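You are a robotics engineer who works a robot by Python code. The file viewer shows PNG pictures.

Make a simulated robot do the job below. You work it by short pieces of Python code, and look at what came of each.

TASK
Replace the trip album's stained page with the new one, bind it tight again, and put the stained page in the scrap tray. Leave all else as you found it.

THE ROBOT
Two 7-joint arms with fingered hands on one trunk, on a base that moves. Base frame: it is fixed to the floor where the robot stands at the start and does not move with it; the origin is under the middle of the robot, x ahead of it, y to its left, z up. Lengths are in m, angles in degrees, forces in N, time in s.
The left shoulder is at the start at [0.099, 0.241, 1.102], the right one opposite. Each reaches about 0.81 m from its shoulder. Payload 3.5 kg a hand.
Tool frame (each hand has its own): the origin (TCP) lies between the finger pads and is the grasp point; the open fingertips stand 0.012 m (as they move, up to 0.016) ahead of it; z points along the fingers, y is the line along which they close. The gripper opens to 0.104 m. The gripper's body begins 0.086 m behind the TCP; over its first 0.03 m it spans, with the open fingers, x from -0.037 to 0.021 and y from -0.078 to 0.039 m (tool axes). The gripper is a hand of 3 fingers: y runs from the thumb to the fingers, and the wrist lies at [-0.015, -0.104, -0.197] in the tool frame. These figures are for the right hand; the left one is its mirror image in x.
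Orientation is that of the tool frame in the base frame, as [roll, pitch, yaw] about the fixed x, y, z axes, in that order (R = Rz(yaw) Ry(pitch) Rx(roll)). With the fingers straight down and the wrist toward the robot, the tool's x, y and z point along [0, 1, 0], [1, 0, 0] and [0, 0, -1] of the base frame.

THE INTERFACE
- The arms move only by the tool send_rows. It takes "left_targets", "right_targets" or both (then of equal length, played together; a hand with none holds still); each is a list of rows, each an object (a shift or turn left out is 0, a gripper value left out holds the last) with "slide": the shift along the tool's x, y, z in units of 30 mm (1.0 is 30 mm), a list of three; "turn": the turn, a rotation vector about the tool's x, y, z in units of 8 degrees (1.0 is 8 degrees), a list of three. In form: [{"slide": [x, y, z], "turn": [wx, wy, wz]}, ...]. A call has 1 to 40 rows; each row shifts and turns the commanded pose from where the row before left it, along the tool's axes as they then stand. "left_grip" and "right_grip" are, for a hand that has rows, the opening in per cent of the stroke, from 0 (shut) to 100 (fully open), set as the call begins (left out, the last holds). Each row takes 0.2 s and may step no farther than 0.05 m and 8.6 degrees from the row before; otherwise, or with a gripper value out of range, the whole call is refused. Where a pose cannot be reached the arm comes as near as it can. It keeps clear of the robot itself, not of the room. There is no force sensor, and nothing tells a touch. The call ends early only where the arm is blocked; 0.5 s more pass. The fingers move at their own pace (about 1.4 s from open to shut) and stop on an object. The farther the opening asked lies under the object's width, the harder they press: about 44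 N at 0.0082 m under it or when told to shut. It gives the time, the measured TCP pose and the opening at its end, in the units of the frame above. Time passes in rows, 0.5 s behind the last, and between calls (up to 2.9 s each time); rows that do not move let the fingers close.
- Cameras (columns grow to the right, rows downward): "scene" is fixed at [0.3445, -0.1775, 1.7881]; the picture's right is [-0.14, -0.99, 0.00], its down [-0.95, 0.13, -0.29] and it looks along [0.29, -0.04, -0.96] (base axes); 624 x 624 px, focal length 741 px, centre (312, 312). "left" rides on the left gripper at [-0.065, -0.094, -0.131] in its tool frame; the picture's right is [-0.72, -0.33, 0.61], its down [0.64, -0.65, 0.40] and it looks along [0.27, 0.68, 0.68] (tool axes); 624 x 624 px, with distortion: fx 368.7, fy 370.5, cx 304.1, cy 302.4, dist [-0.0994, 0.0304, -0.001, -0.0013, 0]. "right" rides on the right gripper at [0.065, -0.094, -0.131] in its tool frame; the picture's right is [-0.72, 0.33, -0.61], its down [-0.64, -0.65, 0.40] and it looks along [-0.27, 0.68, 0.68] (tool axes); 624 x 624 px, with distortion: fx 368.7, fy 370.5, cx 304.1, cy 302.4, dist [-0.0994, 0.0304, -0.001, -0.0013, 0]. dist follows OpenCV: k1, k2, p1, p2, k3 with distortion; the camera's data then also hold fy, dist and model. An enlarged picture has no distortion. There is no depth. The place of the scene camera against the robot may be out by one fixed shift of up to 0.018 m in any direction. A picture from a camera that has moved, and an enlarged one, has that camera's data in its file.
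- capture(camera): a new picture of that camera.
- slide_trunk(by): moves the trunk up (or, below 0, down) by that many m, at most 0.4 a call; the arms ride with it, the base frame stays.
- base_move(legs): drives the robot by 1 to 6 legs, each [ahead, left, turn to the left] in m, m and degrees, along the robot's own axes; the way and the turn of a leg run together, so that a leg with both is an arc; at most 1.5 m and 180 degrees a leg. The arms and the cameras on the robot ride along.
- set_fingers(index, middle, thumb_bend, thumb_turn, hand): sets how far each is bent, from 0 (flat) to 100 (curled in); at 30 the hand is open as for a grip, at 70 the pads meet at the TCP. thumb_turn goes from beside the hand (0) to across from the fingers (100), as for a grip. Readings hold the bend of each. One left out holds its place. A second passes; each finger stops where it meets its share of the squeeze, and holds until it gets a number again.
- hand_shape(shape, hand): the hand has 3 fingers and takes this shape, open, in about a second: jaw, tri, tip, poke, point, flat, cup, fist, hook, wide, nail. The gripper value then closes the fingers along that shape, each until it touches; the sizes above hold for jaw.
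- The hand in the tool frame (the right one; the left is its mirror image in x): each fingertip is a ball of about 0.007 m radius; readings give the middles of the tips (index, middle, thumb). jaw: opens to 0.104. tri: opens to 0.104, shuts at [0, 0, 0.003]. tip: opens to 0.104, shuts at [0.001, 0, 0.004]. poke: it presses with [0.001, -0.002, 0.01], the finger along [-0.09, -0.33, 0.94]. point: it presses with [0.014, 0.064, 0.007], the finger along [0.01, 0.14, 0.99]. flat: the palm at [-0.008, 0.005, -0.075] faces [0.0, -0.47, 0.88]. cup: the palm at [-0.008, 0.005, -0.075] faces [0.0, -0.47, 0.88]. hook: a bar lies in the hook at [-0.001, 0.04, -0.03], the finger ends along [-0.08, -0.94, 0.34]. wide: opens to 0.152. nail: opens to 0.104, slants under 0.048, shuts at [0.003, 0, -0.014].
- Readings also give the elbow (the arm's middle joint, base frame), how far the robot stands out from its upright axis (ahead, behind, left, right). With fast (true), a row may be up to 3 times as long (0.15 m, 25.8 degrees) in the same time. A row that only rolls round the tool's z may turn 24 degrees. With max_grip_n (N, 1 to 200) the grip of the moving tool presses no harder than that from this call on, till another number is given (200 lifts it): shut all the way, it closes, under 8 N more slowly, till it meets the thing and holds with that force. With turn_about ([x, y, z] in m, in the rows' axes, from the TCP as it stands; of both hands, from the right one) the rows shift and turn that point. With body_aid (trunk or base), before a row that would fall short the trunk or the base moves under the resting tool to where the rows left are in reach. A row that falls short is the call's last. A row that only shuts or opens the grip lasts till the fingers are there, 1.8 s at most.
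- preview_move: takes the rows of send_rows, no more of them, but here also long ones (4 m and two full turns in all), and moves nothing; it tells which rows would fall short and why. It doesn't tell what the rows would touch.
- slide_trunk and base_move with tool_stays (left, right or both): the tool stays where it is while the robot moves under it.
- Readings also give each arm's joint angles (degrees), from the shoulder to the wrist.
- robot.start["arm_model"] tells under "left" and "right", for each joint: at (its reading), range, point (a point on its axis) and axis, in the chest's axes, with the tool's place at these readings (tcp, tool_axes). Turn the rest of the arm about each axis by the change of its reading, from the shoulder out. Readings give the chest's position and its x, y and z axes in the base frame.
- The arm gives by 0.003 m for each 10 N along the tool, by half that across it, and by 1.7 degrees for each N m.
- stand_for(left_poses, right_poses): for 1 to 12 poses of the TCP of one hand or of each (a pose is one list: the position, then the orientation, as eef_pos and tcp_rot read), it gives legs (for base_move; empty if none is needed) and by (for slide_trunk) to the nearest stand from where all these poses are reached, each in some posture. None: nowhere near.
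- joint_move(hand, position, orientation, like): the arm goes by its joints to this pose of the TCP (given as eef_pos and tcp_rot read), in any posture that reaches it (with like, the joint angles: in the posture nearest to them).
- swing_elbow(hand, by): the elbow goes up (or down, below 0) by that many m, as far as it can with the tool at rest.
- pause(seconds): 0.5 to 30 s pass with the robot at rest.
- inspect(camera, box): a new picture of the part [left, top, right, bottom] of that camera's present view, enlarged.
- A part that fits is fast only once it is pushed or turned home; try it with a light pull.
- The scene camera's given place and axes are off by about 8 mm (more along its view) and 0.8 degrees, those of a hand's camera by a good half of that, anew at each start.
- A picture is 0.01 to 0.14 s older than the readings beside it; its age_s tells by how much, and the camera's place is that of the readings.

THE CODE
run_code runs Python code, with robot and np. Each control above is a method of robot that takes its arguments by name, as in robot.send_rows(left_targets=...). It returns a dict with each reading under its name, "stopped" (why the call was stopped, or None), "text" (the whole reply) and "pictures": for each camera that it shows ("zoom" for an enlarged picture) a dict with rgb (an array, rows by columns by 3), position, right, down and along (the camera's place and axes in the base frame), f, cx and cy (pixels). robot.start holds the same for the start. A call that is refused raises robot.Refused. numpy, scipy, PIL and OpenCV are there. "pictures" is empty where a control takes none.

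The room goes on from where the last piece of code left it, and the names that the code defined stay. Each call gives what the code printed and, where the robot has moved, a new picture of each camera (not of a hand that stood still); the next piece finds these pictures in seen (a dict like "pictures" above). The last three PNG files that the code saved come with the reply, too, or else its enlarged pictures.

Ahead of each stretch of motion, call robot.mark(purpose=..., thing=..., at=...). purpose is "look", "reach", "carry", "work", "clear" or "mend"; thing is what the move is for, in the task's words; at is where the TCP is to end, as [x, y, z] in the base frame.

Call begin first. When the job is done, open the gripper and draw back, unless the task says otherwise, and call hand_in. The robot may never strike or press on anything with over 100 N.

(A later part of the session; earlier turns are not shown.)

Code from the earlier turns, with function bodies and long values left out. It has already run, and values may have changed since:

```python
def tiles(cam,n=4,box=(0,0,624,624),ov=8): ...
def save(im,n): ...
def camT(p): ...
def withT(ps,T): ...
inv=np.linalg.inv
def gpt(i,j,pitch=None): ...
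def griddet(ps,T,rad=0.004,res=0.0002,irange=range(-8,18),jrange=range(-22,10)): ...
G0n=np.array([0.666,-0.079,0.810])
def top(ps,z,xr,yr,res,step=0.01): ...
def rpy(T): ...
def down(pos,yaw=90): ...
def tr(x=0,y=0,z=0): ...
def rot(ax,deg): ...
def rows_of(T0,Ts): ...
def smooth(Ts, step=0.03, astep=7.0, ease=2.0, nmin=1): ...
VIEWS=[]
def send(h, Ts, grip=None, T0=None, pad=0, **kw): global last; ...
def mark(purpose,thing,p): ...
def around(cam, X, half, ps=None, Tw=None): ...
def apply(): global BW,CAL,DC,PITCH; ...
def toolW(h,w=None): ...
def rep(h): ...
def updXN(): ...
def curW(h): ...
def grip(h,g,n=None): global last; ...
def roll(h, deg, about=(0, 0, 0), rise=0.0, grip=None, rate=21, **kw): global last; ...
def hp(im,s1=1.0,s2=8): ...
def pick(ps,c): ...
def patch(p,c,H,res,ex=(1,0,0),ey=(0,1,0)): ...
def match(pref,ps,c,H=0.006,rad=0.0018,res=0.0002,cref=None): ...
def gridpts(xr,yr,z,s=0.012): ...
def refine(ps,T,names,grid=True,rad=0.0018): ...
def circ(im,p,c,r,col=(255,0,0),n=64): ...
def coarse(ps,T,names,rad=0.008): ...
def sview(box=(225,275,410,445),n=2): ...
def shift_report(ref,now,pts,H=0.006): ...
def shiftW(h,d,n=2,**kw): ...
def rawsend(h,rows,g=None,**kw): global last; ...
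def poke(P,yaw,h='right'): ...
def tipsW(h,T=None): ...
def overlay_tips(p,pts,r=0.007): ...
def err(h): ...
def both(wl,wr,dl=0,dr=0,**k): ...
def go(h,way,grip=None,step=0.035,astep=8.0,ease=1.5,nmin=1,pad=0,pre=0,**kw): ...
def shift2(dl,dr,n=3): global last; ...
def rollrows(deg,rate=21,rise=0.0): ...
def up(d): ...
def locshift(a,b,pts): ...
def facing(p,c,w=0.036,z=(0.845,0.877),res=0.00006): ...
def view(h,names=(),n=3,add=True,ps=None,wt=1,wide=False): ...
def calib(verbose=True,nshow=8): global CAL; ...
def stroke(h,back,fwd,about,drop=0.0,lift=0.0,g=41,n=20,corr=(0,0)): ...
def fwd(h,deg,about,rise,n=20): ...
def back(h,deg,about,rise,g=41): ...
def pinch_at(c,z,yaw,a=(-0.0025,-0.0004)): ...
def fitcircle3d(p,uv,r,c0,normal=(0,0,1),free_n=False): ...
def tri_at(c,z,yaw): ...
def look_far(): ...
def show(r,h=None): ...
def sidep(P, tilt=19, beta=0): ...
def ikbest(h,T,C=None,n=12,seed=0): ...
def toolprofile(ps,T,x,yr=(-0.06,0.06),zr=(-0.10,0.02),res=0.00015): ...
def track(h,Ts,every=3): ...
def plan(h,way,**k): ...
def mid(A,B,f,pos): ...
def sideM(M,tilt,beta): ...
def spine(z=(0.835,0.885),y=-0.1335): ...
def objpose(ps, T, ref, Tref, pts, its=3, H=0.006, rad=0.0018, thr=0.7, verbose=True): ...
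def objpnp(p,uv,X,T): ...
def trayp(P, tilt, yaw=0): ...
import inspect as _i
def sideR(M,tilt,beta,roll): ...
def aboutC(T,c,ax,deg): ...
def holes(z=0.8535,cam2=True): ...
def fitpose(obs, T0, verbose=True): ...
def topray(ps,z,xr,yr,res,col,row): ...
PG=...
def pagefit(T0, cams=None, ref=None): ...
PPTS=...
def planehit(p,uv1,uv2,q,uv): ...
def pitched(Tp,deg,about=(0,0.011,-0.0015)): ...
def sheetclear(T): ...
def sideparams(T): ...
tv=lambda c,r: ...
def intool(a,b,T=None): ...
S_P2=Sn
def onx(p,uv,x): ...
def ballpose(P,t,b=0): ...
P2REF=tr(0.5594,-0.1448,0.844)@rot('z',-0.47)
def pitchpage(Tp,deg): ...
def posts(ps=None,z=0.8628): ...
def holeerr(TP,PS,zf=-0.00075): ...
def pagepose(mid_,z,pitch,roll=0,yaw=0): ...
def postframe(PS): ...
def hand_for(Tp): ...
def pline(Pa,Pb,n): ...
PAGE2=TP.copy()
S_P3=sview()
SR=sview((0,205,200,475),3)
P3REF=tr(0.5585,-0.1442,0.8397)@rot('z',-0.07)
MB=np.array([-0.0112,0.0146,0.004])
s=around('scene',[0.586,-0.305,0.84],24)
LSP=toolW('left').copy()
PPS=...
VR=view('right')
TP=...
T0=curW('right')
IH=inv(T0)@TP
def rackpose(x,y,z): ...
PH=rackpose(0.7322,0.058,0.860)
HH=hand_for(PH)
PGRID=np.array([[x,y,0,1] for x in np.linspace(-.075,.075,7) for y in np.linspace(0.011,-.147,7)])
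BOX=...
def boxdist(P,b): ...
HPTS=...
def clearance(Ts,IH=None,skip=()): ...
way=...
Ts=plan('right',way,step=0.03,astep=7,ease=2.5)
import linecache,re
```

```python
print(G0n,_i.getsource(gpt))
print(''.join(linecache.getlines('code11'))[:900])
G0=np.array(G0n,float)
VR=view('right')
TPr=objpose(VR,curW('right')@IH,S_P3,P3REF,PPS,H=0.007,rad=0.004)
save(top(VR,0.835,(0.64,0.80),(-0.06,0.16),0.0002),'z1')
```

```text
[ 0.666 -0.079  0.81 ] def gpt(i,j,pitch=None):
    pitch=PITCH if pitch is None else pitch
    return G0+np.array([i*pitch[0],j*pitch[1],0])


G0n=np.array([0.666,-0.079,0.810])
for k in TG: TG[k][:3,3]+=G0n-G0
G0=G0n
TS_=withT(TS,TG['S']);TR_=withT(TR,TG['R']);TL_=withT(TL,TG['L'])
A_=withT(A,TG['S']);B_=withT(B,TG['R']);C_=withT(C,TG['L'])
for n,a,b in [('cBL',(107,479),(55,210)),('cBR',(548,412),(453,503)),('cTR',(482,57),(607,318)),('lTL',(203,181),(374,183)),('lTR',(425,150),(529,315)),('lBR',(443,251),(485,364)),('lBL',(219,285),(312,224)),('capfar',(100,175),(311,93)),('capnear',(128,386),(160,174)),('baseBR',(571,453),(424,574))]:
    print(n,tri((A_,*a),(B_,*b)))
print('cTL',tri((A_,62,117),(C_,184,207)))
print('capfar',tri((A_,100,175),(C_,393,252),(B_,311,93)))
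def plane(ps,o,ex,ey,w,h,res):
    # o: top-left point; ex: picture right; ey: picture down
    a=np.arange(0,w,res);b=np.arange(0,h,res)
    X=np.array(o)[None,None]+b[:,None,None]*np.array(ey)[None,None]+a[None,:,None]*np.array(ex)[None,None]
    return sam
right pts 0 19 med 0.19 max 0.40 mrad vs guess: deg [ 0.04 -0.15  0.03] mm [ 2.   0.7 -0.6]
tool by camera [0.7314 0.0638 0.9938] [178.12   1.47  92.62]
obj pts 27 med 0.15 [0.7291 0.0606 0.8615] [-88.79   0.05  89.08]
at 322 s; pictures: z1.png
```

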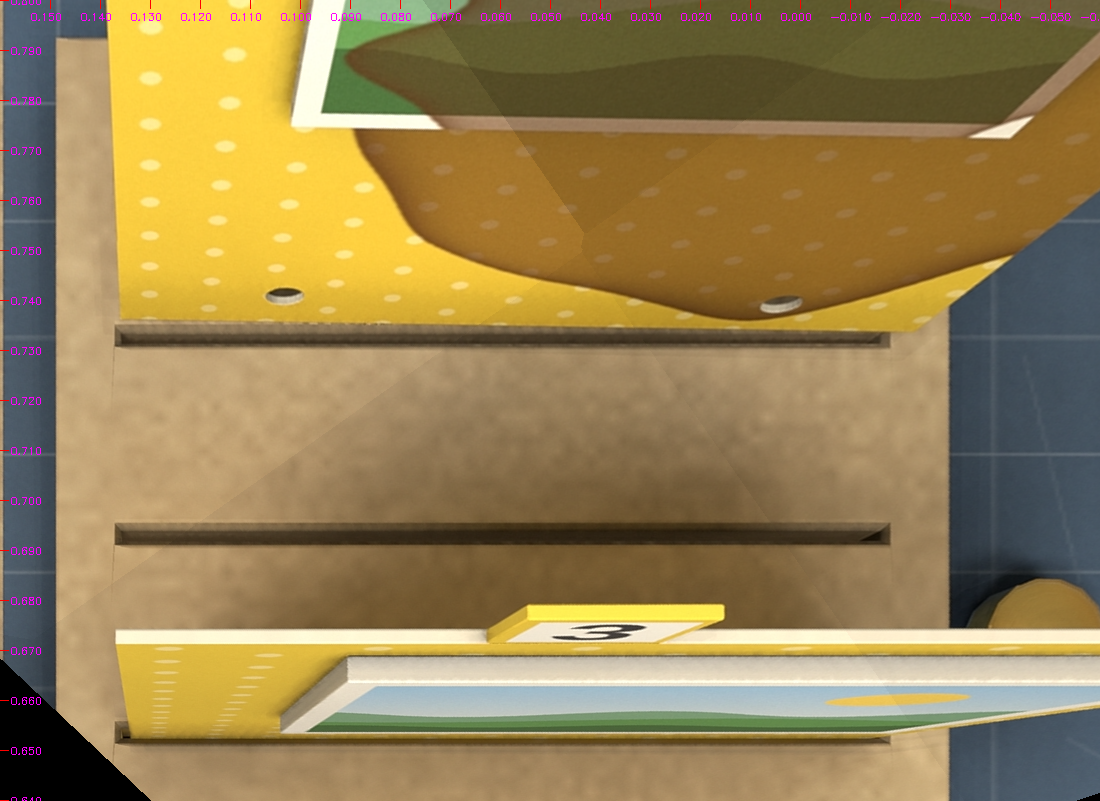

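```python
def toptri(a,b):
    A_=np.zeros((3,3));b_=np.zeros(3)
    for o,d in (a,b): M=np.eye(3)-np.outer(d,d);A_+=M;b_+=M@o
    X=np.linalg.solve(A_,b_);return X.round(4),[round(np.linalg.norm((np.eye(3)-np.outer(d,d))@(X-o))*1e3,2) for o,d in (a,b)]
ra_=lambda c,r:topray(VR,0.835,(0.64,0.80),(-0.06,0.16),0.0002,c,r);sa_=lambda c,r:topray(SR,0.835,(0.44,0.80),(-0.06,0.19),0.00025,c,r)
for n,u,v in [('top-left back',(116,630),(12,389)),('tab left back',(528,605),(165,363)),('tab right back',(724,605),(250,363)),('slot L',(115,347),(215,278)),('slot R',(890,347),(840,278)),('photo TL',(346,682),(145,424))]: print(n,toptri(ra_(*u),sa_(*v)))
IH=inv(toolW('right'))@TPr
Pa=rackpose(0.73295,0.0587,0.8495)
go('right',[hand_for(rackpose(0.73295,0.0587,0.856)),hand_for(Pa)],step=0.006,astep=2,ease=1)
VR=view('right')
TPr=objpose(VR,Pa,S_P3,P3REF,PPS,H=0.007,rad=0.004)
print([(TPr@np.r_[x,0.011,-0.00075,1])[:3].round(4) for x in (-.075,.075)])
save(top(VR,0.833,(0.70,0.77),(-0.04,0.15),0.00015),'z1')
```

```text
top-left back (array([0.6485, 0.1339, 0.9737]), [np.float64(0.04), np.float64(0.04)])
tab left back (array([0.648 , 0.0959, 0.9891]), [np.float64(0.05), np.float64(0.05)])
tab right back (array([0.6479, 0.078 , 0.9892]), [np.float64(0.06), np.float64(0.06)])
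slot L (array([0.7315, 0.1371, 0.8326]), [np.float64(0.0), np.float64(0.0)])
slot R (array([ 0.7317, -0.0195,  0.8321]), [np.float64(0.0), np.float64(0.0)])
photo TL (array([0.6447, 0.1089, 0.9638]), [np.float64(0.05), np.float64(0.05)])
4 rows
right W [0.7314 0.0587 0.9831] [177.     1.7   93.57] w 0.0 jaw [70.0, 70.0, 70.0, 100.0] q [113.6, -6.2, -92.6, 70.0, 62.6, -79.6, 74.6] 
   tips [[0.006, 0.0052, 0.004], [-0.0094, 0.0063, 0.0039], [0.0017, -0.0076, 0.0021]]
t 323.4 stopped None chest [0.2144, -0.0397, 1.1077]
right pts 0 20 med 0.19 max 0.46 mrad vs guess: deg [ 0.01 -0.09  0.03] mm [ 0.5  1.7 -0.5]
tool by camera [0.7317 0.0607 0.9824] [177.04   1.61  93.59]
obj pts 26 med 0.13 [0.7315 0.0583 0.8501] [-89.66  -0.36  89.99]
[array([ 0.7322, -0.0167,  0.8386]), array([0.7322, 0.1333, 0.8396])]
at 323 s; pictures: scene, right, z1.png
```

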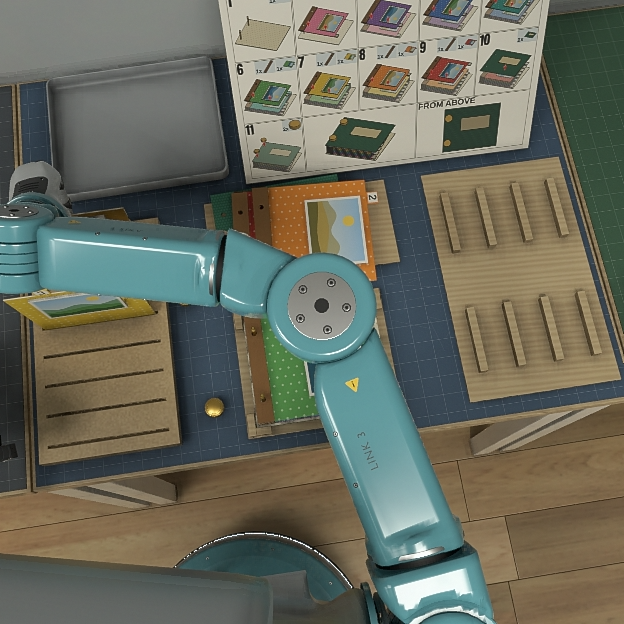

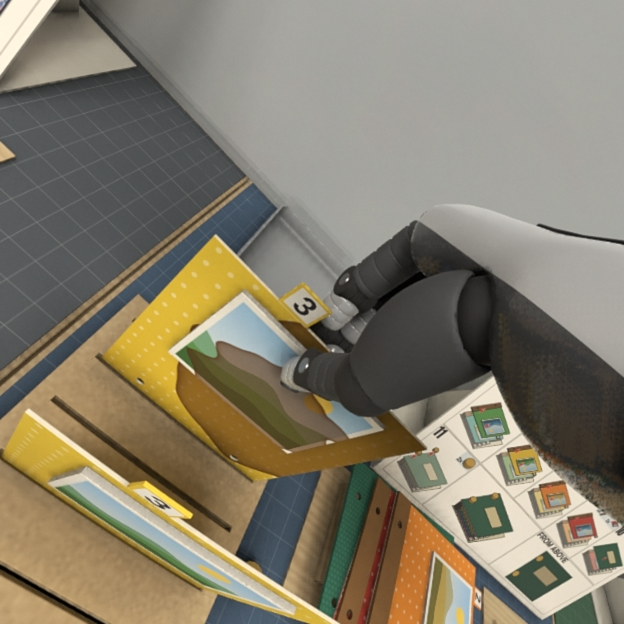

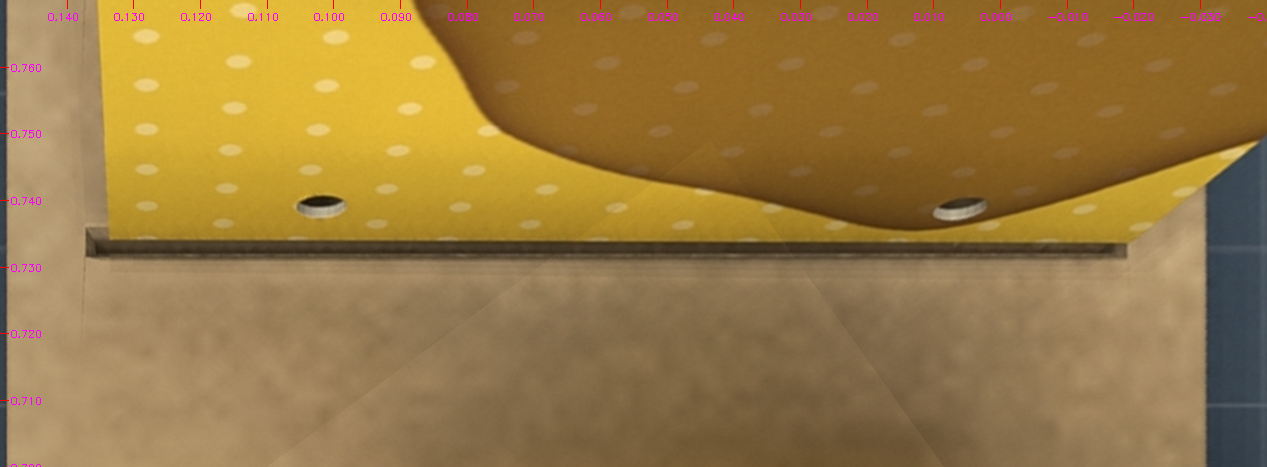

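```python
IH=inv(toolW('right'))@TPr
TN=rackpose(0.6530,0.0589,0.8267)@rot('x',-2.3)
TN=objpose(VR,TN,S_P2,P2REF,PPTS,H=0.007,rad=0.004);TN2=objpose(SR,TN,S_P2,P2REF,PPTS,H=0.007,rad=0.004)
print([(k,(TN2@np.r_[PG[k],1])[:3].round(4)) for k in ('fl','nl','nr','fr','pfr')])
Pa=rackpose(0.73305,0.0587,0.848);Pb=rackpose(0.73305,0.0587,0.8277)
send('right',[hand_for(P) for P in [Pa]+pline(Pa,Pb,4)],T0=toolW('right'))
VR=view('right')
TPr=objpose(VR,Pb,S_P3,P3REF,PPS,H=0.007,rad=0.004)
print([(TPr@np.r_[x,0.011,-0.00075,1])[:3].round(4) for x in (-.075,.075)])
if abs(TPr[0,3]-0.733)<0.002 and TPr[2,3]<0.830:
    mark('clear','stained page',tr(-0.03,0,0.05)@toolW('right'))
    grip('right',26)
    TPr=objpose(withT(tiles('right',3),camT(VR[0])),TPr,S_P3,P3REF,PPS,H=0.007,rad=0.005)
save(top(VR,0.833,(0.70,0.77),(-0.04,0.15),0.00015),'z1')
```

```text
obj pts 6 med 0.11 [0.6534 0.0587 0.8253] [-92.21   0.    90.24]
obj pts 17 med 0.04 [0.6532 0.0589 0.8258] [-92.28   0.01  90.02]
[('fl', array([0.6536, 0.1339, 0.8148])), ('nl', array([ 0.6537, -0.0161,  0.8148])), ('nr', array([ 0.6474, -0.0161,  0.9727])), ('fr', array([0.6473, 0.1339, 0.9727])), ('pfr', array([0.6448, 0.1089, 0.9639]))]
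right W [0.7339 0.0621 0.9599] [176.44   1.72  93.6 ] w 0.0 jaw [70.0, 70.0, 70.0, 100.0] q [111.3, -6.4, -94.2, 70.7, 60.1, -78.3, 76.6] 
   tips [[0.006, 0.0052, 0.004], [-0.0094, 0.0063, 0.0039], [0.0017, -0.0076, 0.0021]]
t 324.7 stopped None chest [0.2146, -0.0397, 1.1077]
right pts 0 19 med 0.22 max 0.46 mrad vs guess: deg [-0.1  -0.06 -0.  ] mm [-1.6  0.5  1.5]
tool by camera [0.732  0.0625 0.9612] [176.55   1.72  93.56]
obj pts 26 med 0.13 [0.733  0.0599 0.8288] [-90.21  -0.29  90.01]
[array([ 0.7338, -0.015 ,  0.8174]), array([0.7338, 0.135 , 0.8182])]
right W [0.7337 0.0622 0.9605] [176.41   1.71  93.6 ] w 0.0279 jaw [60.0, 60.0, 59.0, 100.0] q [111.3, -6.4, -94.2, 70.7, 60.1, -78.3, 76.6] 
   tips [[0.0061, 0.0202, 0.0038], [-0.0113, 0.0202, 0.0042], [-0.0007, -0.0209, 0.0027]]
t 326.2 stopped None chest [0.2145, -0.0397, 1.1078]
obj pts 24 med 0.13 [0.7334 0.0602 0.827 ] [-90.46   0.03  90.18]
at 326 s; pictures: scene, right, z1.png
```

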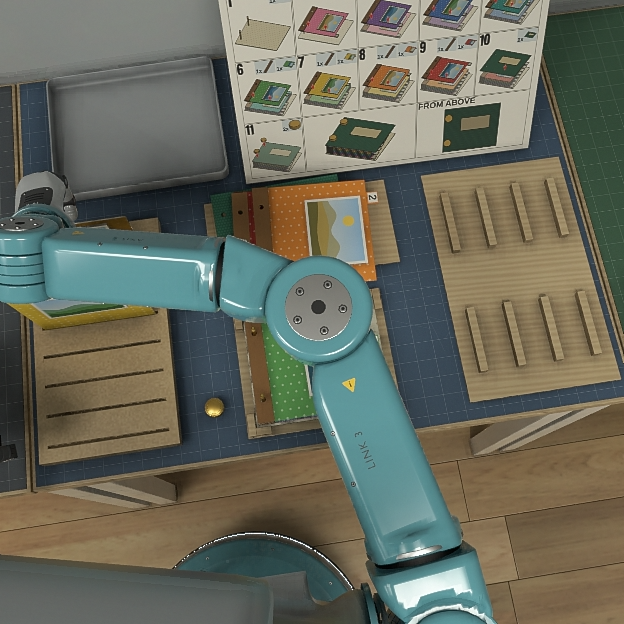

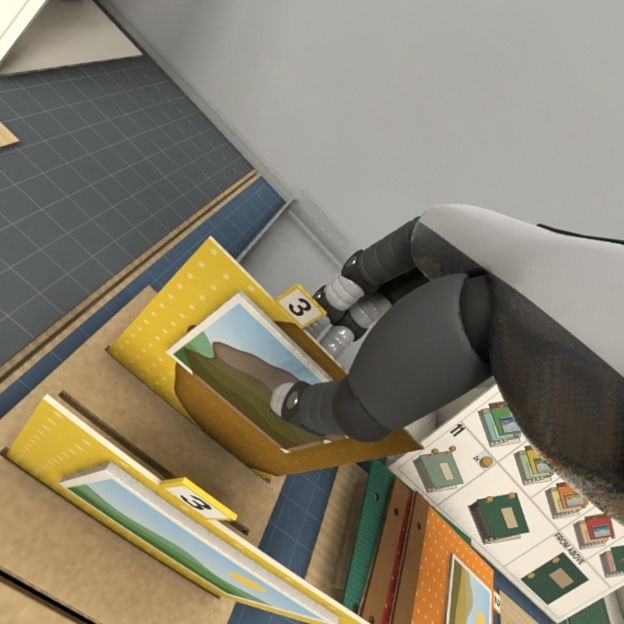

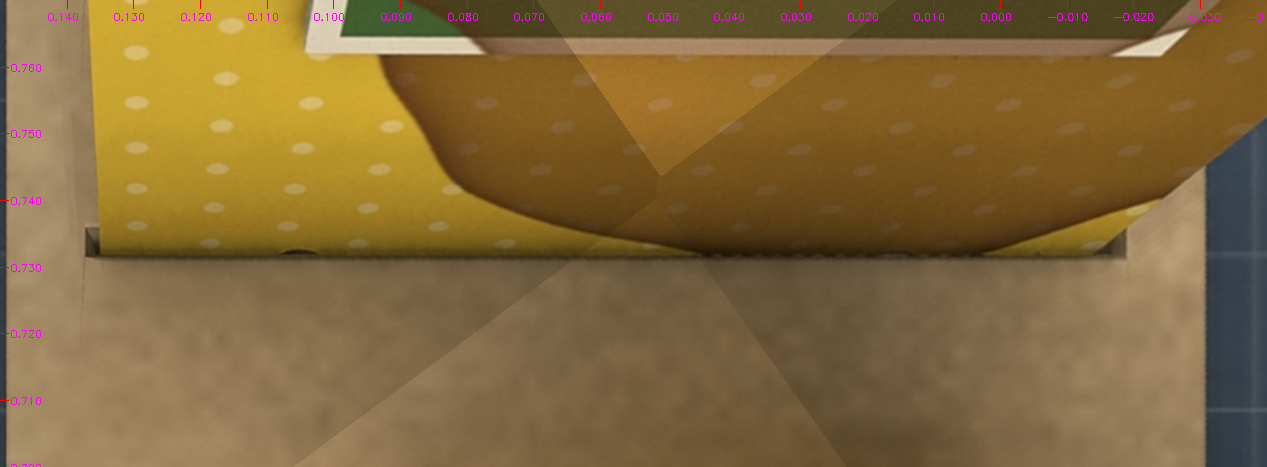

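```python
TNEW=TN2.copy()
GN=TNEW@sideM([0.0,-0.130,0.0007],7,0);print(GN[:3,3],rpy(GN))
T0=curW('right')
way=[tr(-0.002,0,0.03)@T0,mid(T0,GN,0.5,[0.69,0.0605,1.008]),tr(0.001,0,0.035)@GN,GN]
mark('reach','new page',GN)
Ts=plan('right',way,step=0.02,astep=5)
go('right',way,step=0.02,astep=5)
VR=view('right')
TN=objpose(VR,TNEW,S_P2,P2REF,PPTS,H=0.007,rad=0.004)
print('tips in page frame',[(inv(TN)@np.r_[t,1])[:3].round(4) for t in tipsW('right')])
save(np.zeros((8,8,3),np.uint8),'z1')
```

```text
[0.6468 0.0589 0.9591] [170.7181   0.0138  90.0158]
10 every row is in reach
10 rows
right W [0.644  0.0584 0.9594] [171.04   0.34  89.88] w 0.0281 jaw [60.0, 60.0, 59.0, 100.0] q [111.6, -3.2, -93.9, 96.6, 53.0, -92.5, 99.5] 
   tips [[0.0061, 0.0202, 0.0038], [-0.0113, 0.0202, 0.0042], [-0.0007, -0.0209, 0.0027]]
t 328.7 stopped None chest [0.2143, -0.0406, 1.1084]
right pts 0 18 med 0.36 max 0.97 mrad vs guess: deg [ 0.08 -0.07  0.05] mm [0.5 0.4 0.1]
tool by camera [0.6446 0.0591 0.9595] [171.01   0.24  89.94]
obj pts 18 med 0.08 [0.6532 0.0588 0.826 ] [-92.29  -0.02  90.05]
tips in page frame [array([ 0.0065, -0.1322, -0.0173]), array([-0.0109, -0.1319, -0.0173]), array([-0.0002, -0.1285,  0.0237])]
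at 329 s; pictures: scene, right, z1.png
```

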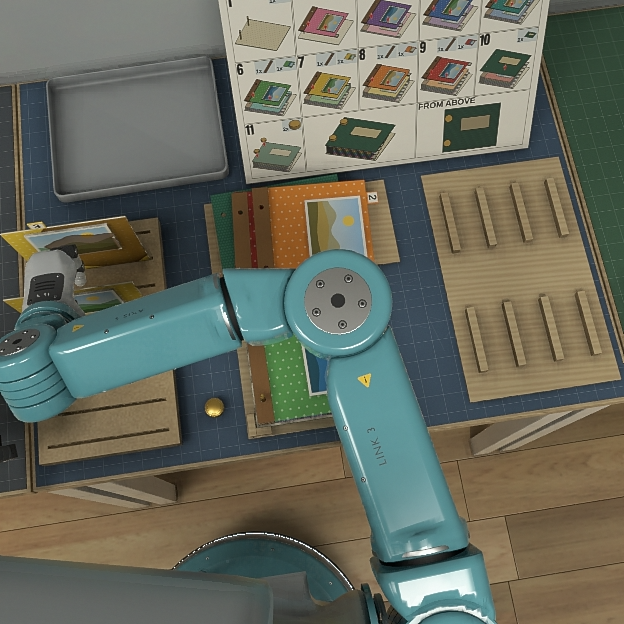

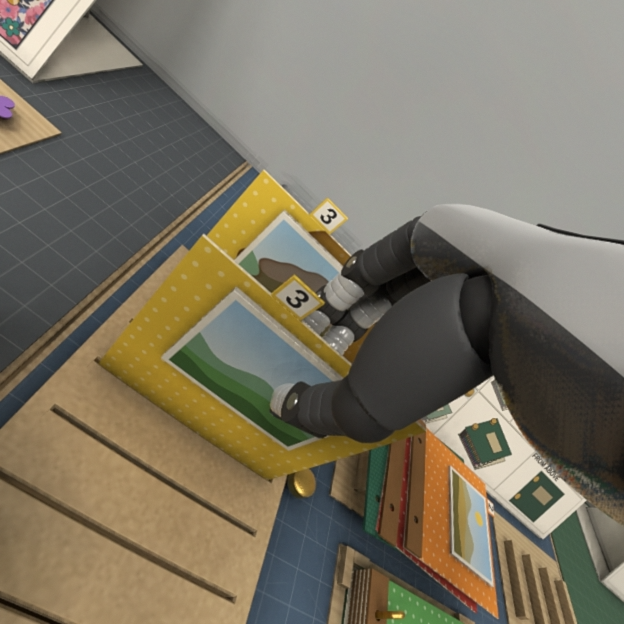

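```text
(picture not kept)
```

```python
go('right',[tr(0.003,0,-0.001)@toolW('right')],nmin=1)
grip('right',0,36)
VR=view('right')
TN=objpose(VR,TNEW,S_P2,P2REF,PPTS,H=0.007,rad=0.004)
print('tips in page frame',[(inv(TN)@np.r_[t,1])[:3].round(4) for t in tipsW('right')])
T0=toolW('right');IH=inv(T0)@TN
BOX['newpage']=((0.71,-0.017,0.81),(0.745,0.136,0.99))
pm=np.array([0.5584,-0.1450])
HH=hand_for(pagepose(pm,0.888,1.0,0,-0.2));print(sideparams(HH))
up_=-TN[:3,1]
way=[tr(*(up_*0.018))@T0,tr(*(up_*0.04+[0,-0.004,0]))@T0,mid(T0,HH,0.10,[0.64,-0.06,1.035]),mid(T0,HH,0.5,[0.615,-0.19,1.025]),mid(T0,HH,0.9,[0.572,-0.265,0.945]),HH]
Ts=plan('right',way,step=0.028,astep=7,ease=2.5);clearance(Ts[4:],IH);track('right',Ts,4)
print([(T@IH)[:3,3].round(4) for T in Ts[:5]])
save(np.zeros((8,8,3),np.uint8),'z1')
```

```text
1 rows
right W [0.6481 0.0579 0.9583] [170.98   0.3   89.88] w 0.0281 jaw [60.0, 60.0, 59.0, 100.0] q [111.5, -3.2, -94.0, 96.1, 52.9, -92.1, 99.1] 
   tips [[0.0061, 0.0202, 0.0038], [-0.0113, 0.0202, 0.0042], [-0.0007, -0.0209, 0.0027]]
t 329.2 stopped None chest [0.214, -0.0407, 1.1085]
right W [0.6474 0.0572 0.9568] [171.01   0.34  90.  ] w 0.0006 jaw [71.0, 70.0, 68.0, 100.0] q [111.4, -3.1, -94.1, 96.2, 52.8, -92.0, 99.1] 
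   tips [[0.0054, 0.0055, 0.003], [-0.0111, 0.0044, 0.0041], [0.0006, -0.0079, 0.0018]]
t 331.3 stopped None chest [0.2141, -0.0406, 1.1085]
right pts 0 17 med 0.37 max 0.95 mrad vs guess: deg [ 0.03 -0.02  0.03] mm [0.2 1.3 0.8]
tool by camera [0.6476 0.0586 0.9576] [170.99   0.3   90.01]
obj pts 21 med 0.11 [0.6532 0.0587 0.8261] [-92.53  -0.02  90.04]
tips in page frame [array([ 0.0053, -0.1292, -0.006 ]), array([-0.0112, -0.1281, -0.005 ]), array([ 0.0005, -0.129 ,  0.0075])]
(array([ 0.5579, -0.2731,  0.8852]), np.float64(5.5), np.float64(-0.1), np.float64(0.0))
25 every row is in reach
{'newpage': (np.float64(0.063), np.float64(0.055)), 'rack': (np.float64(0.046), np.float64(0.186)), 'pile': (np.float64(0.034), np.float64(0.068)), 'album': (np.float64(0.038), np.float64(0.001)), 'posts': (np.float64(0.021), np.float64(0.126)), 'glue': (np.float64(0.135), np.float64(0.227))} sheet 0.273
0 [0.647 0.059 0.965] [116.  -4. -97.  96.  57. -88. 101.] 0.0 19
4 [0.643 0.001 1.026] [127.   8. -96. 104.  70. -86. 101.] 0.0 29
8 [ 0.636 -0.097  1.034] [125.  30. -92. 113.  80. -84. 102.] 0.0 31
12 [ 0.621 -0.17   1.028] [119.  48. -86. 113.  94. -83. 104.] 0.0 31
16 [ 0.601 -0.224  1.008] [107.  63. -80. 112. 107. -80. 107.] 0.0 32
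20 [ 0.575 -0.262  0.952] [ 82.  76. -68. 112. 118. -71. 108.] 0.0 32
24 [ 0.558 -0.277  0.886] [ 47.  77. -47. 109. 122. -65. 103.] 0.0 35
[array([0.6529, 0.0587, 0.834 ]), array([0.6522, 0.0584, 0.8497]), array([0.6496, 0.0521, 0.8714]), array([0.6443, 0.0327, 0.8854]), array([0.6402, 0.0098, 0.8942])]
at 331 s; pictures: scene, right, z1.png
```

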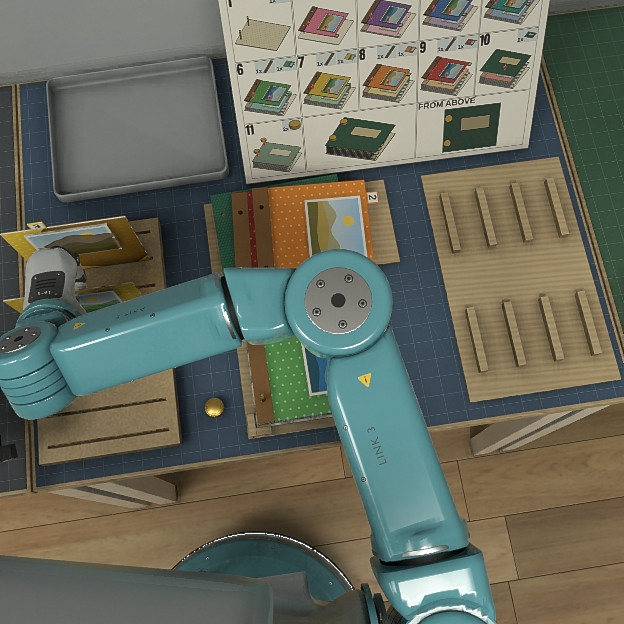

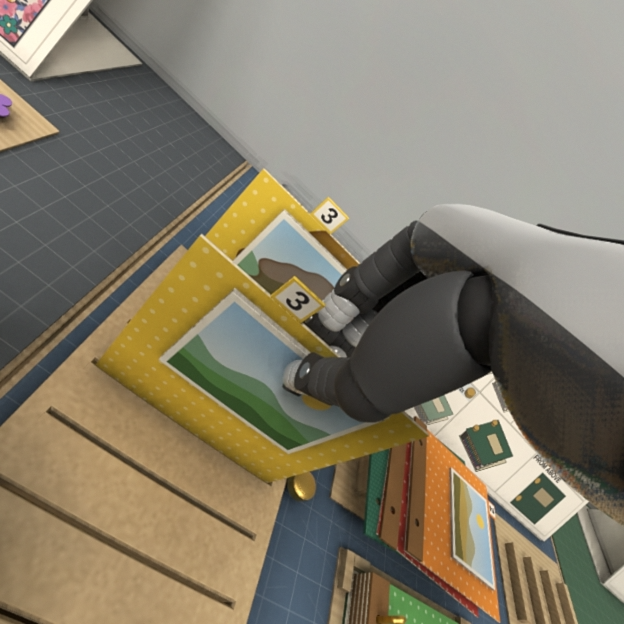

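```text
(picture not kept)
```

```python
mark('carry','new page',sideM([0.5584,-0.2713,0.8709],19,0))
go('right',way,step=0.028,astep=7,ease=3)
VR=view('right');Sn=sview()
def findpage(ps,ref,Tref,pts,guess,pits=(0,-3,3,-6,6,-9)):
    for pit in pits:
        g=guess@tr(0,-0.129,0)@rot('x',pit)@tr(0,0.129,0)
        T=objpose(ps,g,ref,Tref,pts,H=0.007,rad=0.003)
        if T is not g: return T
TP=findpage(Sn,S_P2,P2REF,PPTS,curW('right')@IH)
TPr=objpose(VR,TP,S_P2,P2REF,PPTS,H=0.007,rad=0.003)
print('tips in page frame',[(inv(TP)@np.r_[t,1])[:3].round(4) for t in tipsW('right')])
save(top(Sn,TP[2,3],(0.47,0.65),(-0.33,-0.125),0.00018),'z1')
```

```text
26 rows
right W [ 0.5567 -0.2764  0.8866] [-95.27  -0.    -0.23] w 0.0002 jaw [71.0, 71.0, 68.0, 100.0] q [65.3, 79.9, -68.6, 109.7, 126.9, -60.2, 100.7] 
   tips [[0.0058, 0.0048, 0.0034], [-0.0111, 0.0044, 0.0041], [0.0006, -0.0079, 0.0018]]
t 336.9 stopped None chest [0.2147, -0.0414, 1.1081]
right pts 0 16 med 1.15 max 2.07 mrad vs guess: deg [-0.39 -0.01  0.01] mm [ 1.7 -0.9 -1. ]
tool by camera [ 0.5577 -0.2768  0.8864] [-94.98   0.25  -0.15]
obj pts 22 med 0.02 [ 0.56   -0.1445  0.8876] [ 0.84  1.69 -1.02]
obj pts 21 med 0.09 [ 0.5604 -0.1452  0.8895] [ 1.27  1.87 -1.07]
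tips in page frame [array([ 0.006 , -0.1294, -0.0042]), array([-0.0109, -0.1289, -0.0043]), array([ 0.0005, -0.1298,  0.0085])]
at 337 s; pictures: scene, right, z1.png
```

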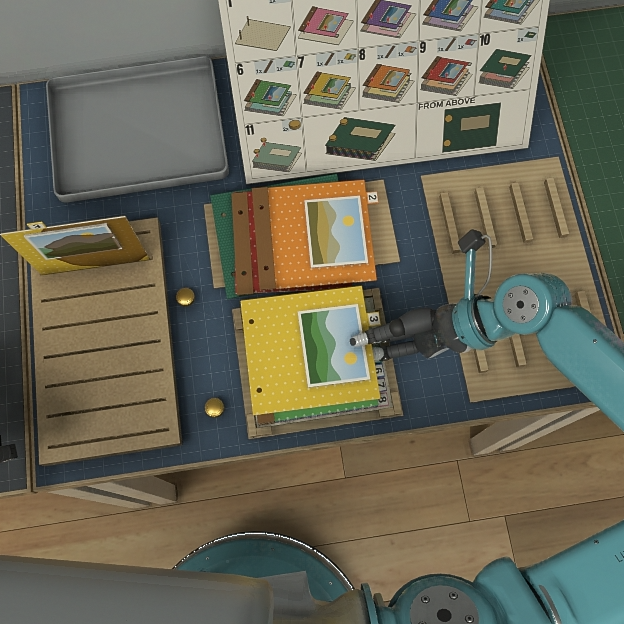

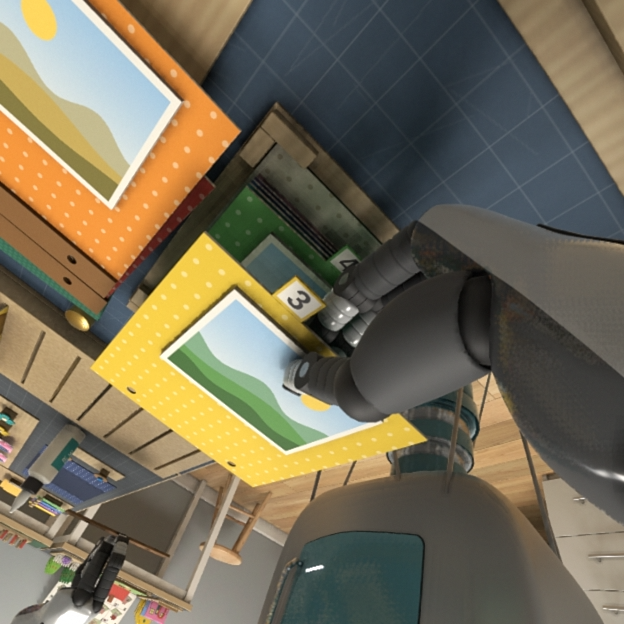

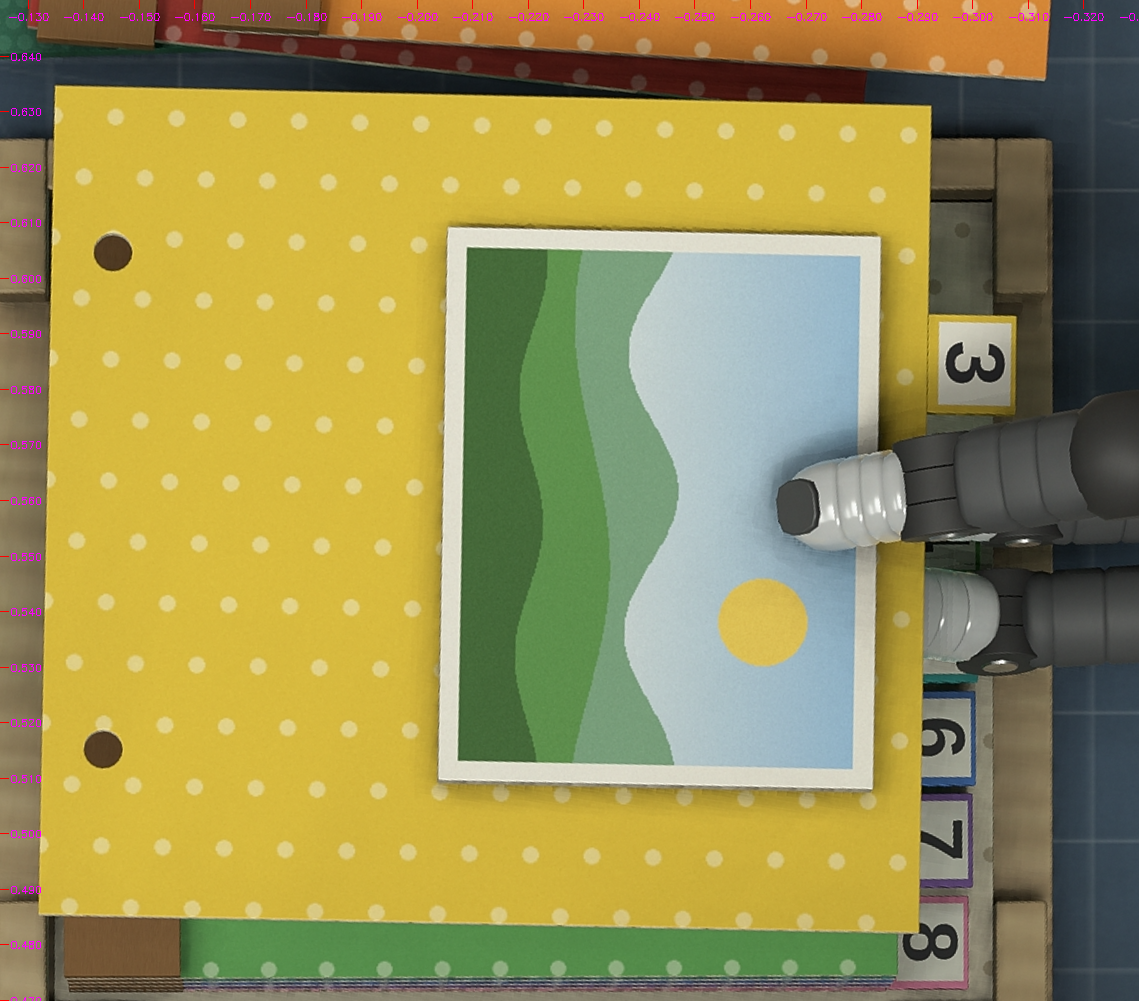

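```python
VIEWS.pop();T0=curW('right');IH=inv(T0)@TP
HY=0.0002
Pa=pagepose([0.5584,-0.1455-HY],0.8690,-3.5,0,-0.5);print(sideparams(hand_for(Pa)))
send('right',[hand_for(P) for P in pline(TP,Pa,4)],T0=T0)
Sn=sview()
TP=objpose(Sn,Pa,S_P2,P2REF,PPTS,H=0.007,rad=0.003)
PS=posts();print(PS);holeerr(TP@tr(0,HY,0),PS)
save(holes(0.8628),'z1')
```

```text
(array([ 0.5564, -0.2739,  0.8774]), np.float64(9.6), np.float64(-0.1), np.float64(-1.6))
right W [ 0.5579 -0.2772  0.8777] [-99.64  -1.36   0.41] w 0.0002 jaw [71.0, 71.0, 68.0, 100.0] q [66.0, 80.0, -68.9, 111.5, 121.2, -59.8, 103.7] 
   tips [[0.0058, 0.0048, 0.0034], [-0.0111, 0.0044, 0.0041], [0.0006, -0.0079, 0.0018]]
t 337.9 stopped None chest [0.2147, -0.0413, 1.1081]
obj pts 22 med 0.02 [ 0.558  -0.1459  0.8709] [-2.79  0.23 -0.57]
[[ 0.514  -0.1453]
 [ 0.6018 -0.1429]]
holes-posts mm [[-1.0, 0.03], [1.14, -3.3]] z [0.8703 0.8699]
at 338 s; pictures: scene, right, z1.png
```

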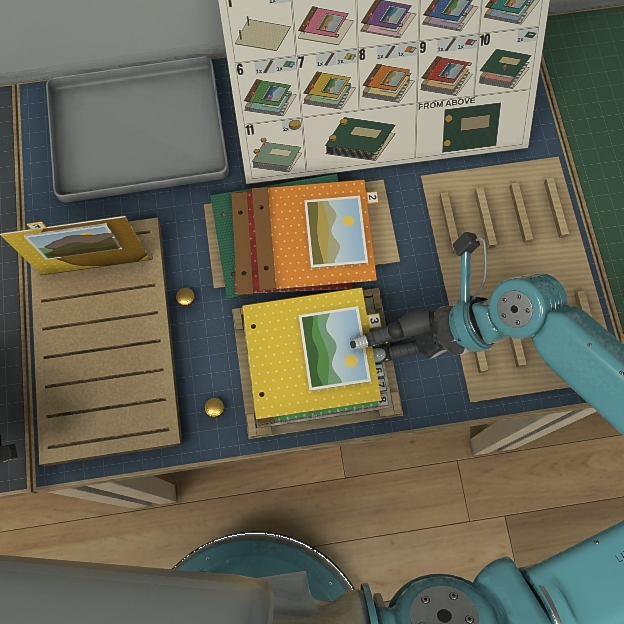

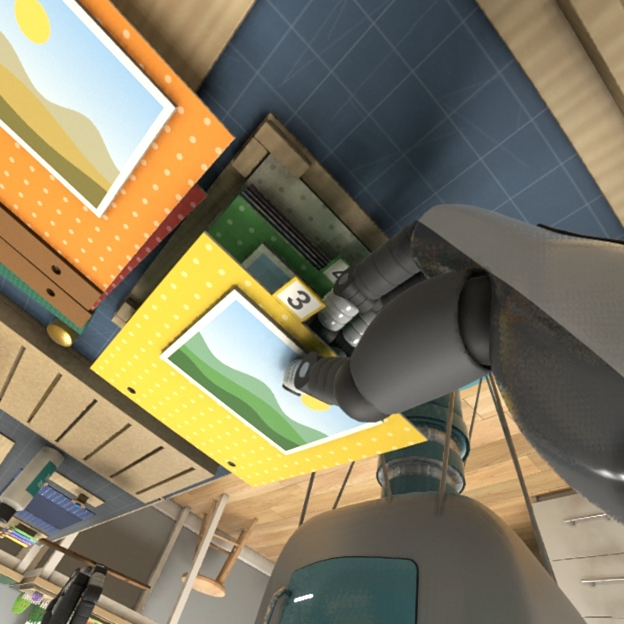

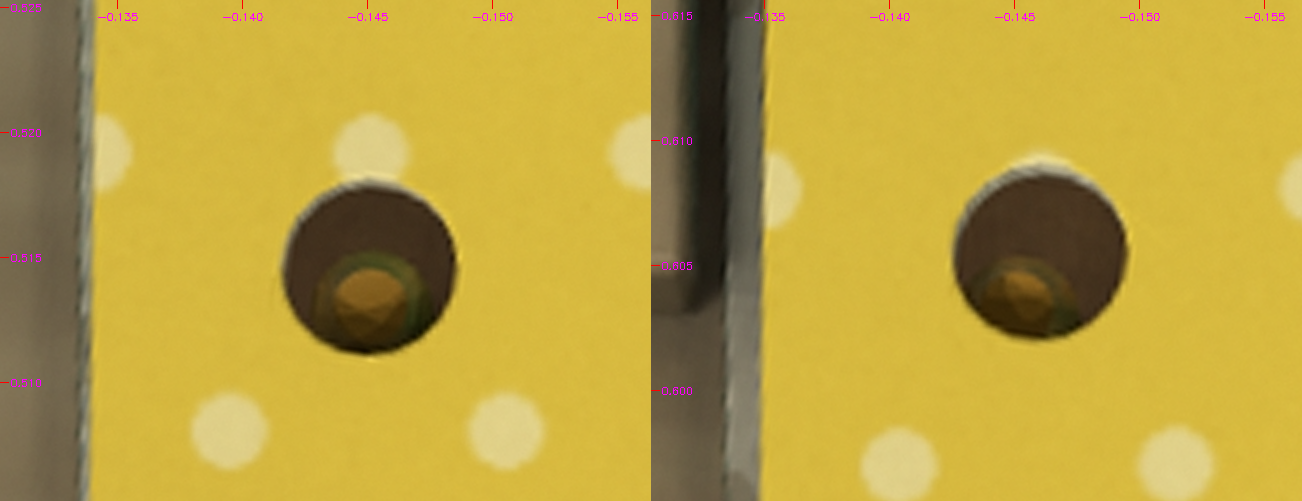

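```python
PS=np.array([[0.5131,-0.1451],[0.6033,-0.1453]]);pm,py=postframe(PS);pm=pm-[0,HY]
T0=curW('right');IH=inv(T0)@TP
Pa=pagepose(pm,0.8675,-3.8,0,py);Pb=pagepose(pm,0.8520,-8.7,0,py);print(sideparams(hand_for(Pb)))
send('right',[hand_for(P) for P in [Pa]+pline(Pa,Pb,4)],T0=T0)
Sn=sview()
TP=objpose(Sn,Pb,S_P2,P2REF,PPTS,H=0.007,rad=0.003)
PS=posts();print(PS);holeerr(TP@tr(0,HY,0),PS)
save(holes(0.852),'z1')
```

```text
(array([ 0.5591, -0.2719,  0.8714]), np.float64(15.5), np.float64(-0.6), np.float64(-1.5))
right W [ 0.5586 -0.2755  0.8705] [-105.5    -1.56    1.15] w 0.0002 jaw [71.0, 71.0, 68.0, 100.0] q [68.2, 78.5, -69.0, 113.6, 113.3, -62.0, 110.7] 
   tips [[0.0058, 0.0048, 0.0034], [-0.0111, 0.0044, 0.0041], [-0.0003, -0.0071, 0.0015]]
t 339.3 stopped None chest [0.2148, -0.0413, 1.1081]
obj pts 22 med 0.02 [ 0.5586 -0.1456  0.8493] [-9.08 -0.22  0.05]
[[ 0.5131 -0.1451]
 [ 0.6032 -0.1451]]
holes-posts mm [[0.46, -0.45], [0.32, -0.38]] z [0.8484 0.8487]
at 339 s; pictures: scene, right, z1.png
```

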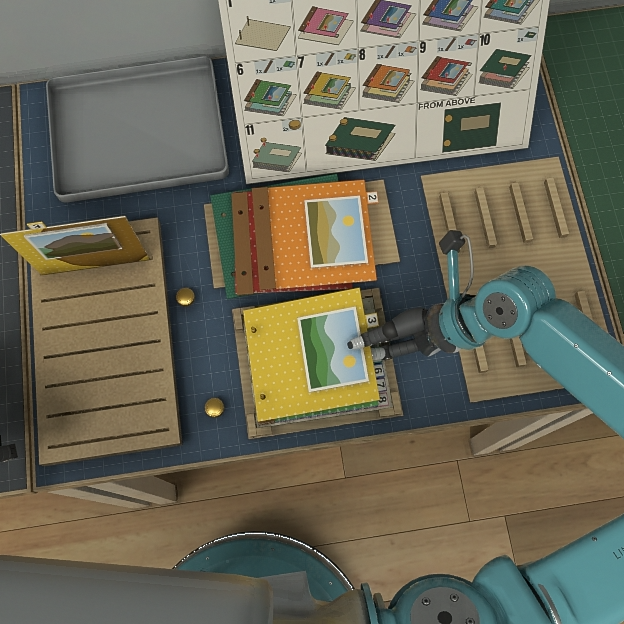

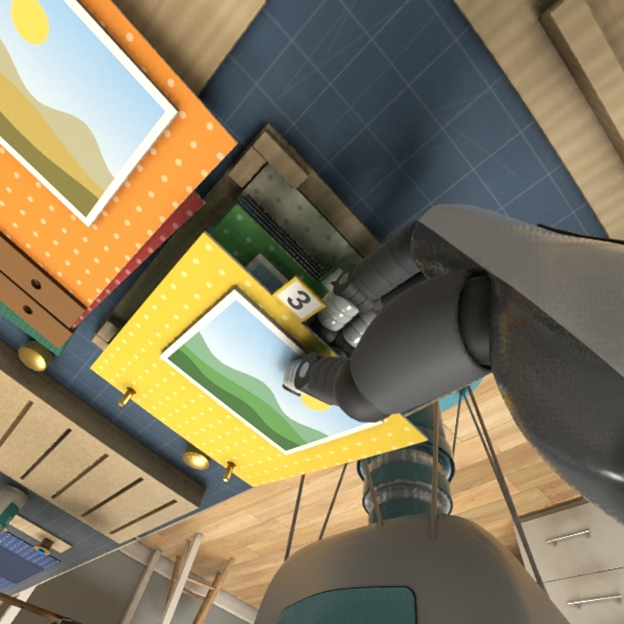

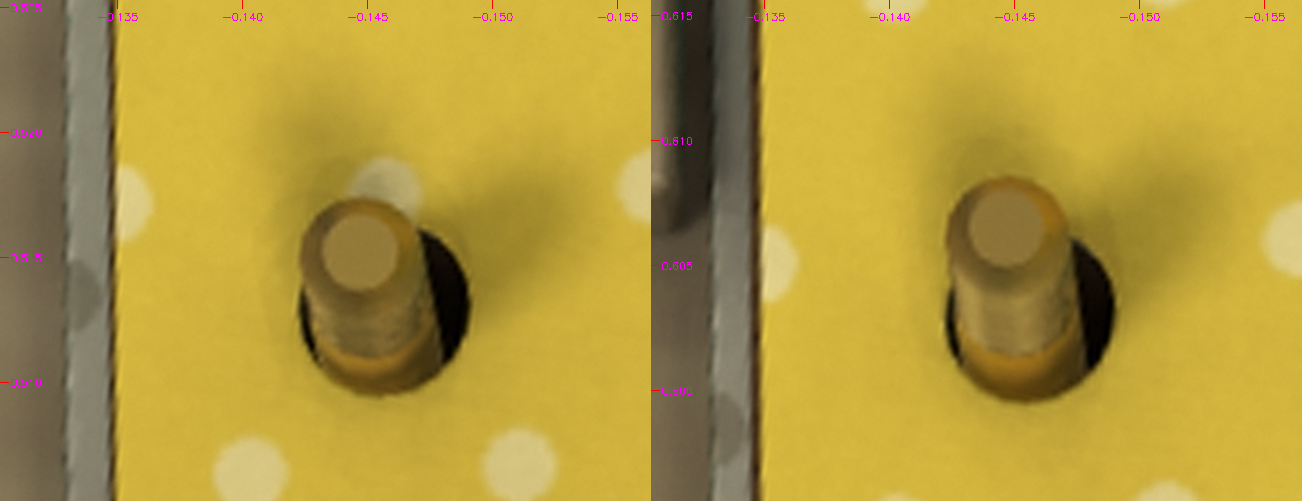

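```python
T0=curW('right');IH=inv(T0)@TP;pm,py=postframe(PS);pm=pm-[0,HY]
Pb=pagepose(pm,0.8415,-12.8,0,py);print(sideparams(hand_for(Pb)))
send('right',[hand_for(P) for P in pline(TP,Pb,3)],T0=T0)
mark('clear','new page',ballpose([0.552,-0.322,0.850],38,0))
grip('right',14)
Sn=sview()
TP=objpose(Sn,pagepose(pm,0.8412,-10.5,0,py),S_P2,P2REF,PPTS,H=0.007,rad=0.003)
T0=curW('right');b0=(T0@np.r_[MB,1])[:3];print('ball',b0)
def exitway(x,dz=0): return [ballpose([x,-0.284,0.8545+dz],31,0),ballpose([x,-0.293,0.849+dz],41,0),ballpose([x,-0.303,0.8465+dz],43,0),ballpose([x+0.004,-0.322,0.849+dz],39,0)]
E2=PAGE2@ballpose([-0.0112,-0.1325,-0.010],28,0);E2pre=PAGE2@ballpose([-0.0112,-0.160,-0.010],28,0)
print((E2@np.r_[MB,1])[:3],sideparams(E2))
seg1=smooth([T0]+exitway(b0[0]),0.007,5,1)
seg2=smooth([seg1[-1],ballpose([0.60,-0.342,0.848],35,1),ballpose([0.68,-0.342,0.842],30,3),E2pre],0.025,5,1.5)
b=seg1+seg2
Tl=curW('left');LH=tr(pm[0]-0.5582,pm[1]+HY+0.1440,0.0015)@LSP;print(LH[:3,3],rpy(LH))
a=smooth([Tl,down([0.52,0.02,0.905],0),tr(-0.003,0.03,0.018)@LH,LH],0.03,5,2.5)
a=[Tl]*(len(b)-len(a))+a;print(len(seg1),len(b),len(a))
ra,rb=rows_of(Tl,a),rows_of(T0,b)
print(robot.preview_move(left_targets=ra,right_targets=rb)['text'].split('\n')[0]);save(holes(0.842),'z1')
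```

```text
(array([ 0.5582, -0.2703,  0.8699]), np.float64(19.2), np.float64(-0.7), np.float64(-1.3))
right W [ 0.5573 -0.2742  0.8729] [-109.38   -1.38    1.15] w 0.0002 jaw [71.0, 71.0, 68.0, 100.0] q [70.0, 77.9, -68.8, 115.7, 108.8, -64.4, 116.4] 
   tips [[0.0058, 0.0048, 0.0034], [-0.0111, 0.0044, 0.0041], [-0.0003, -0.0071, 0.0015]]
t 340.3 stopped None chest [0.2148, -0.0413, 1.1081]
right W [ 0.5572 -0.2742  0.8727] [-109.33   -1.35    1.17] w 0.0141 jaw [64.0, 64.0, 64.0, 100.0] q [70.0, 77.9, -68.8, 115.7, 108.8, -64.4, 116.3] 
   tips [[0.0057, 0.014, 0.0038], [-0.0102, 0.0155, 0.0051], [0.0004, -0.0144, 0.004]]
t 341.7 stopped None chest [0.2147, -0.0413, 1.1081]
obj pts 22 med 0.02 [ 0.5584 -0.1453  0.8409] [-10.61  -0.08   0.  ]
ball [ 0.5464 -0.2755  0.8574]
[ 0.7141 -0.308   0.839 ] (array([ 0.7255, -0.3023,  0.8523]), np.float64(27.9), np.float64(3.7), np.float64(-0.8))
[ 0.5601 -0.1447  0.8721] [-179.9275   -0.0081   -0.8345]
10 19 19
every row is in reach
at 342 s; pictures: scene, right, z1.png
```

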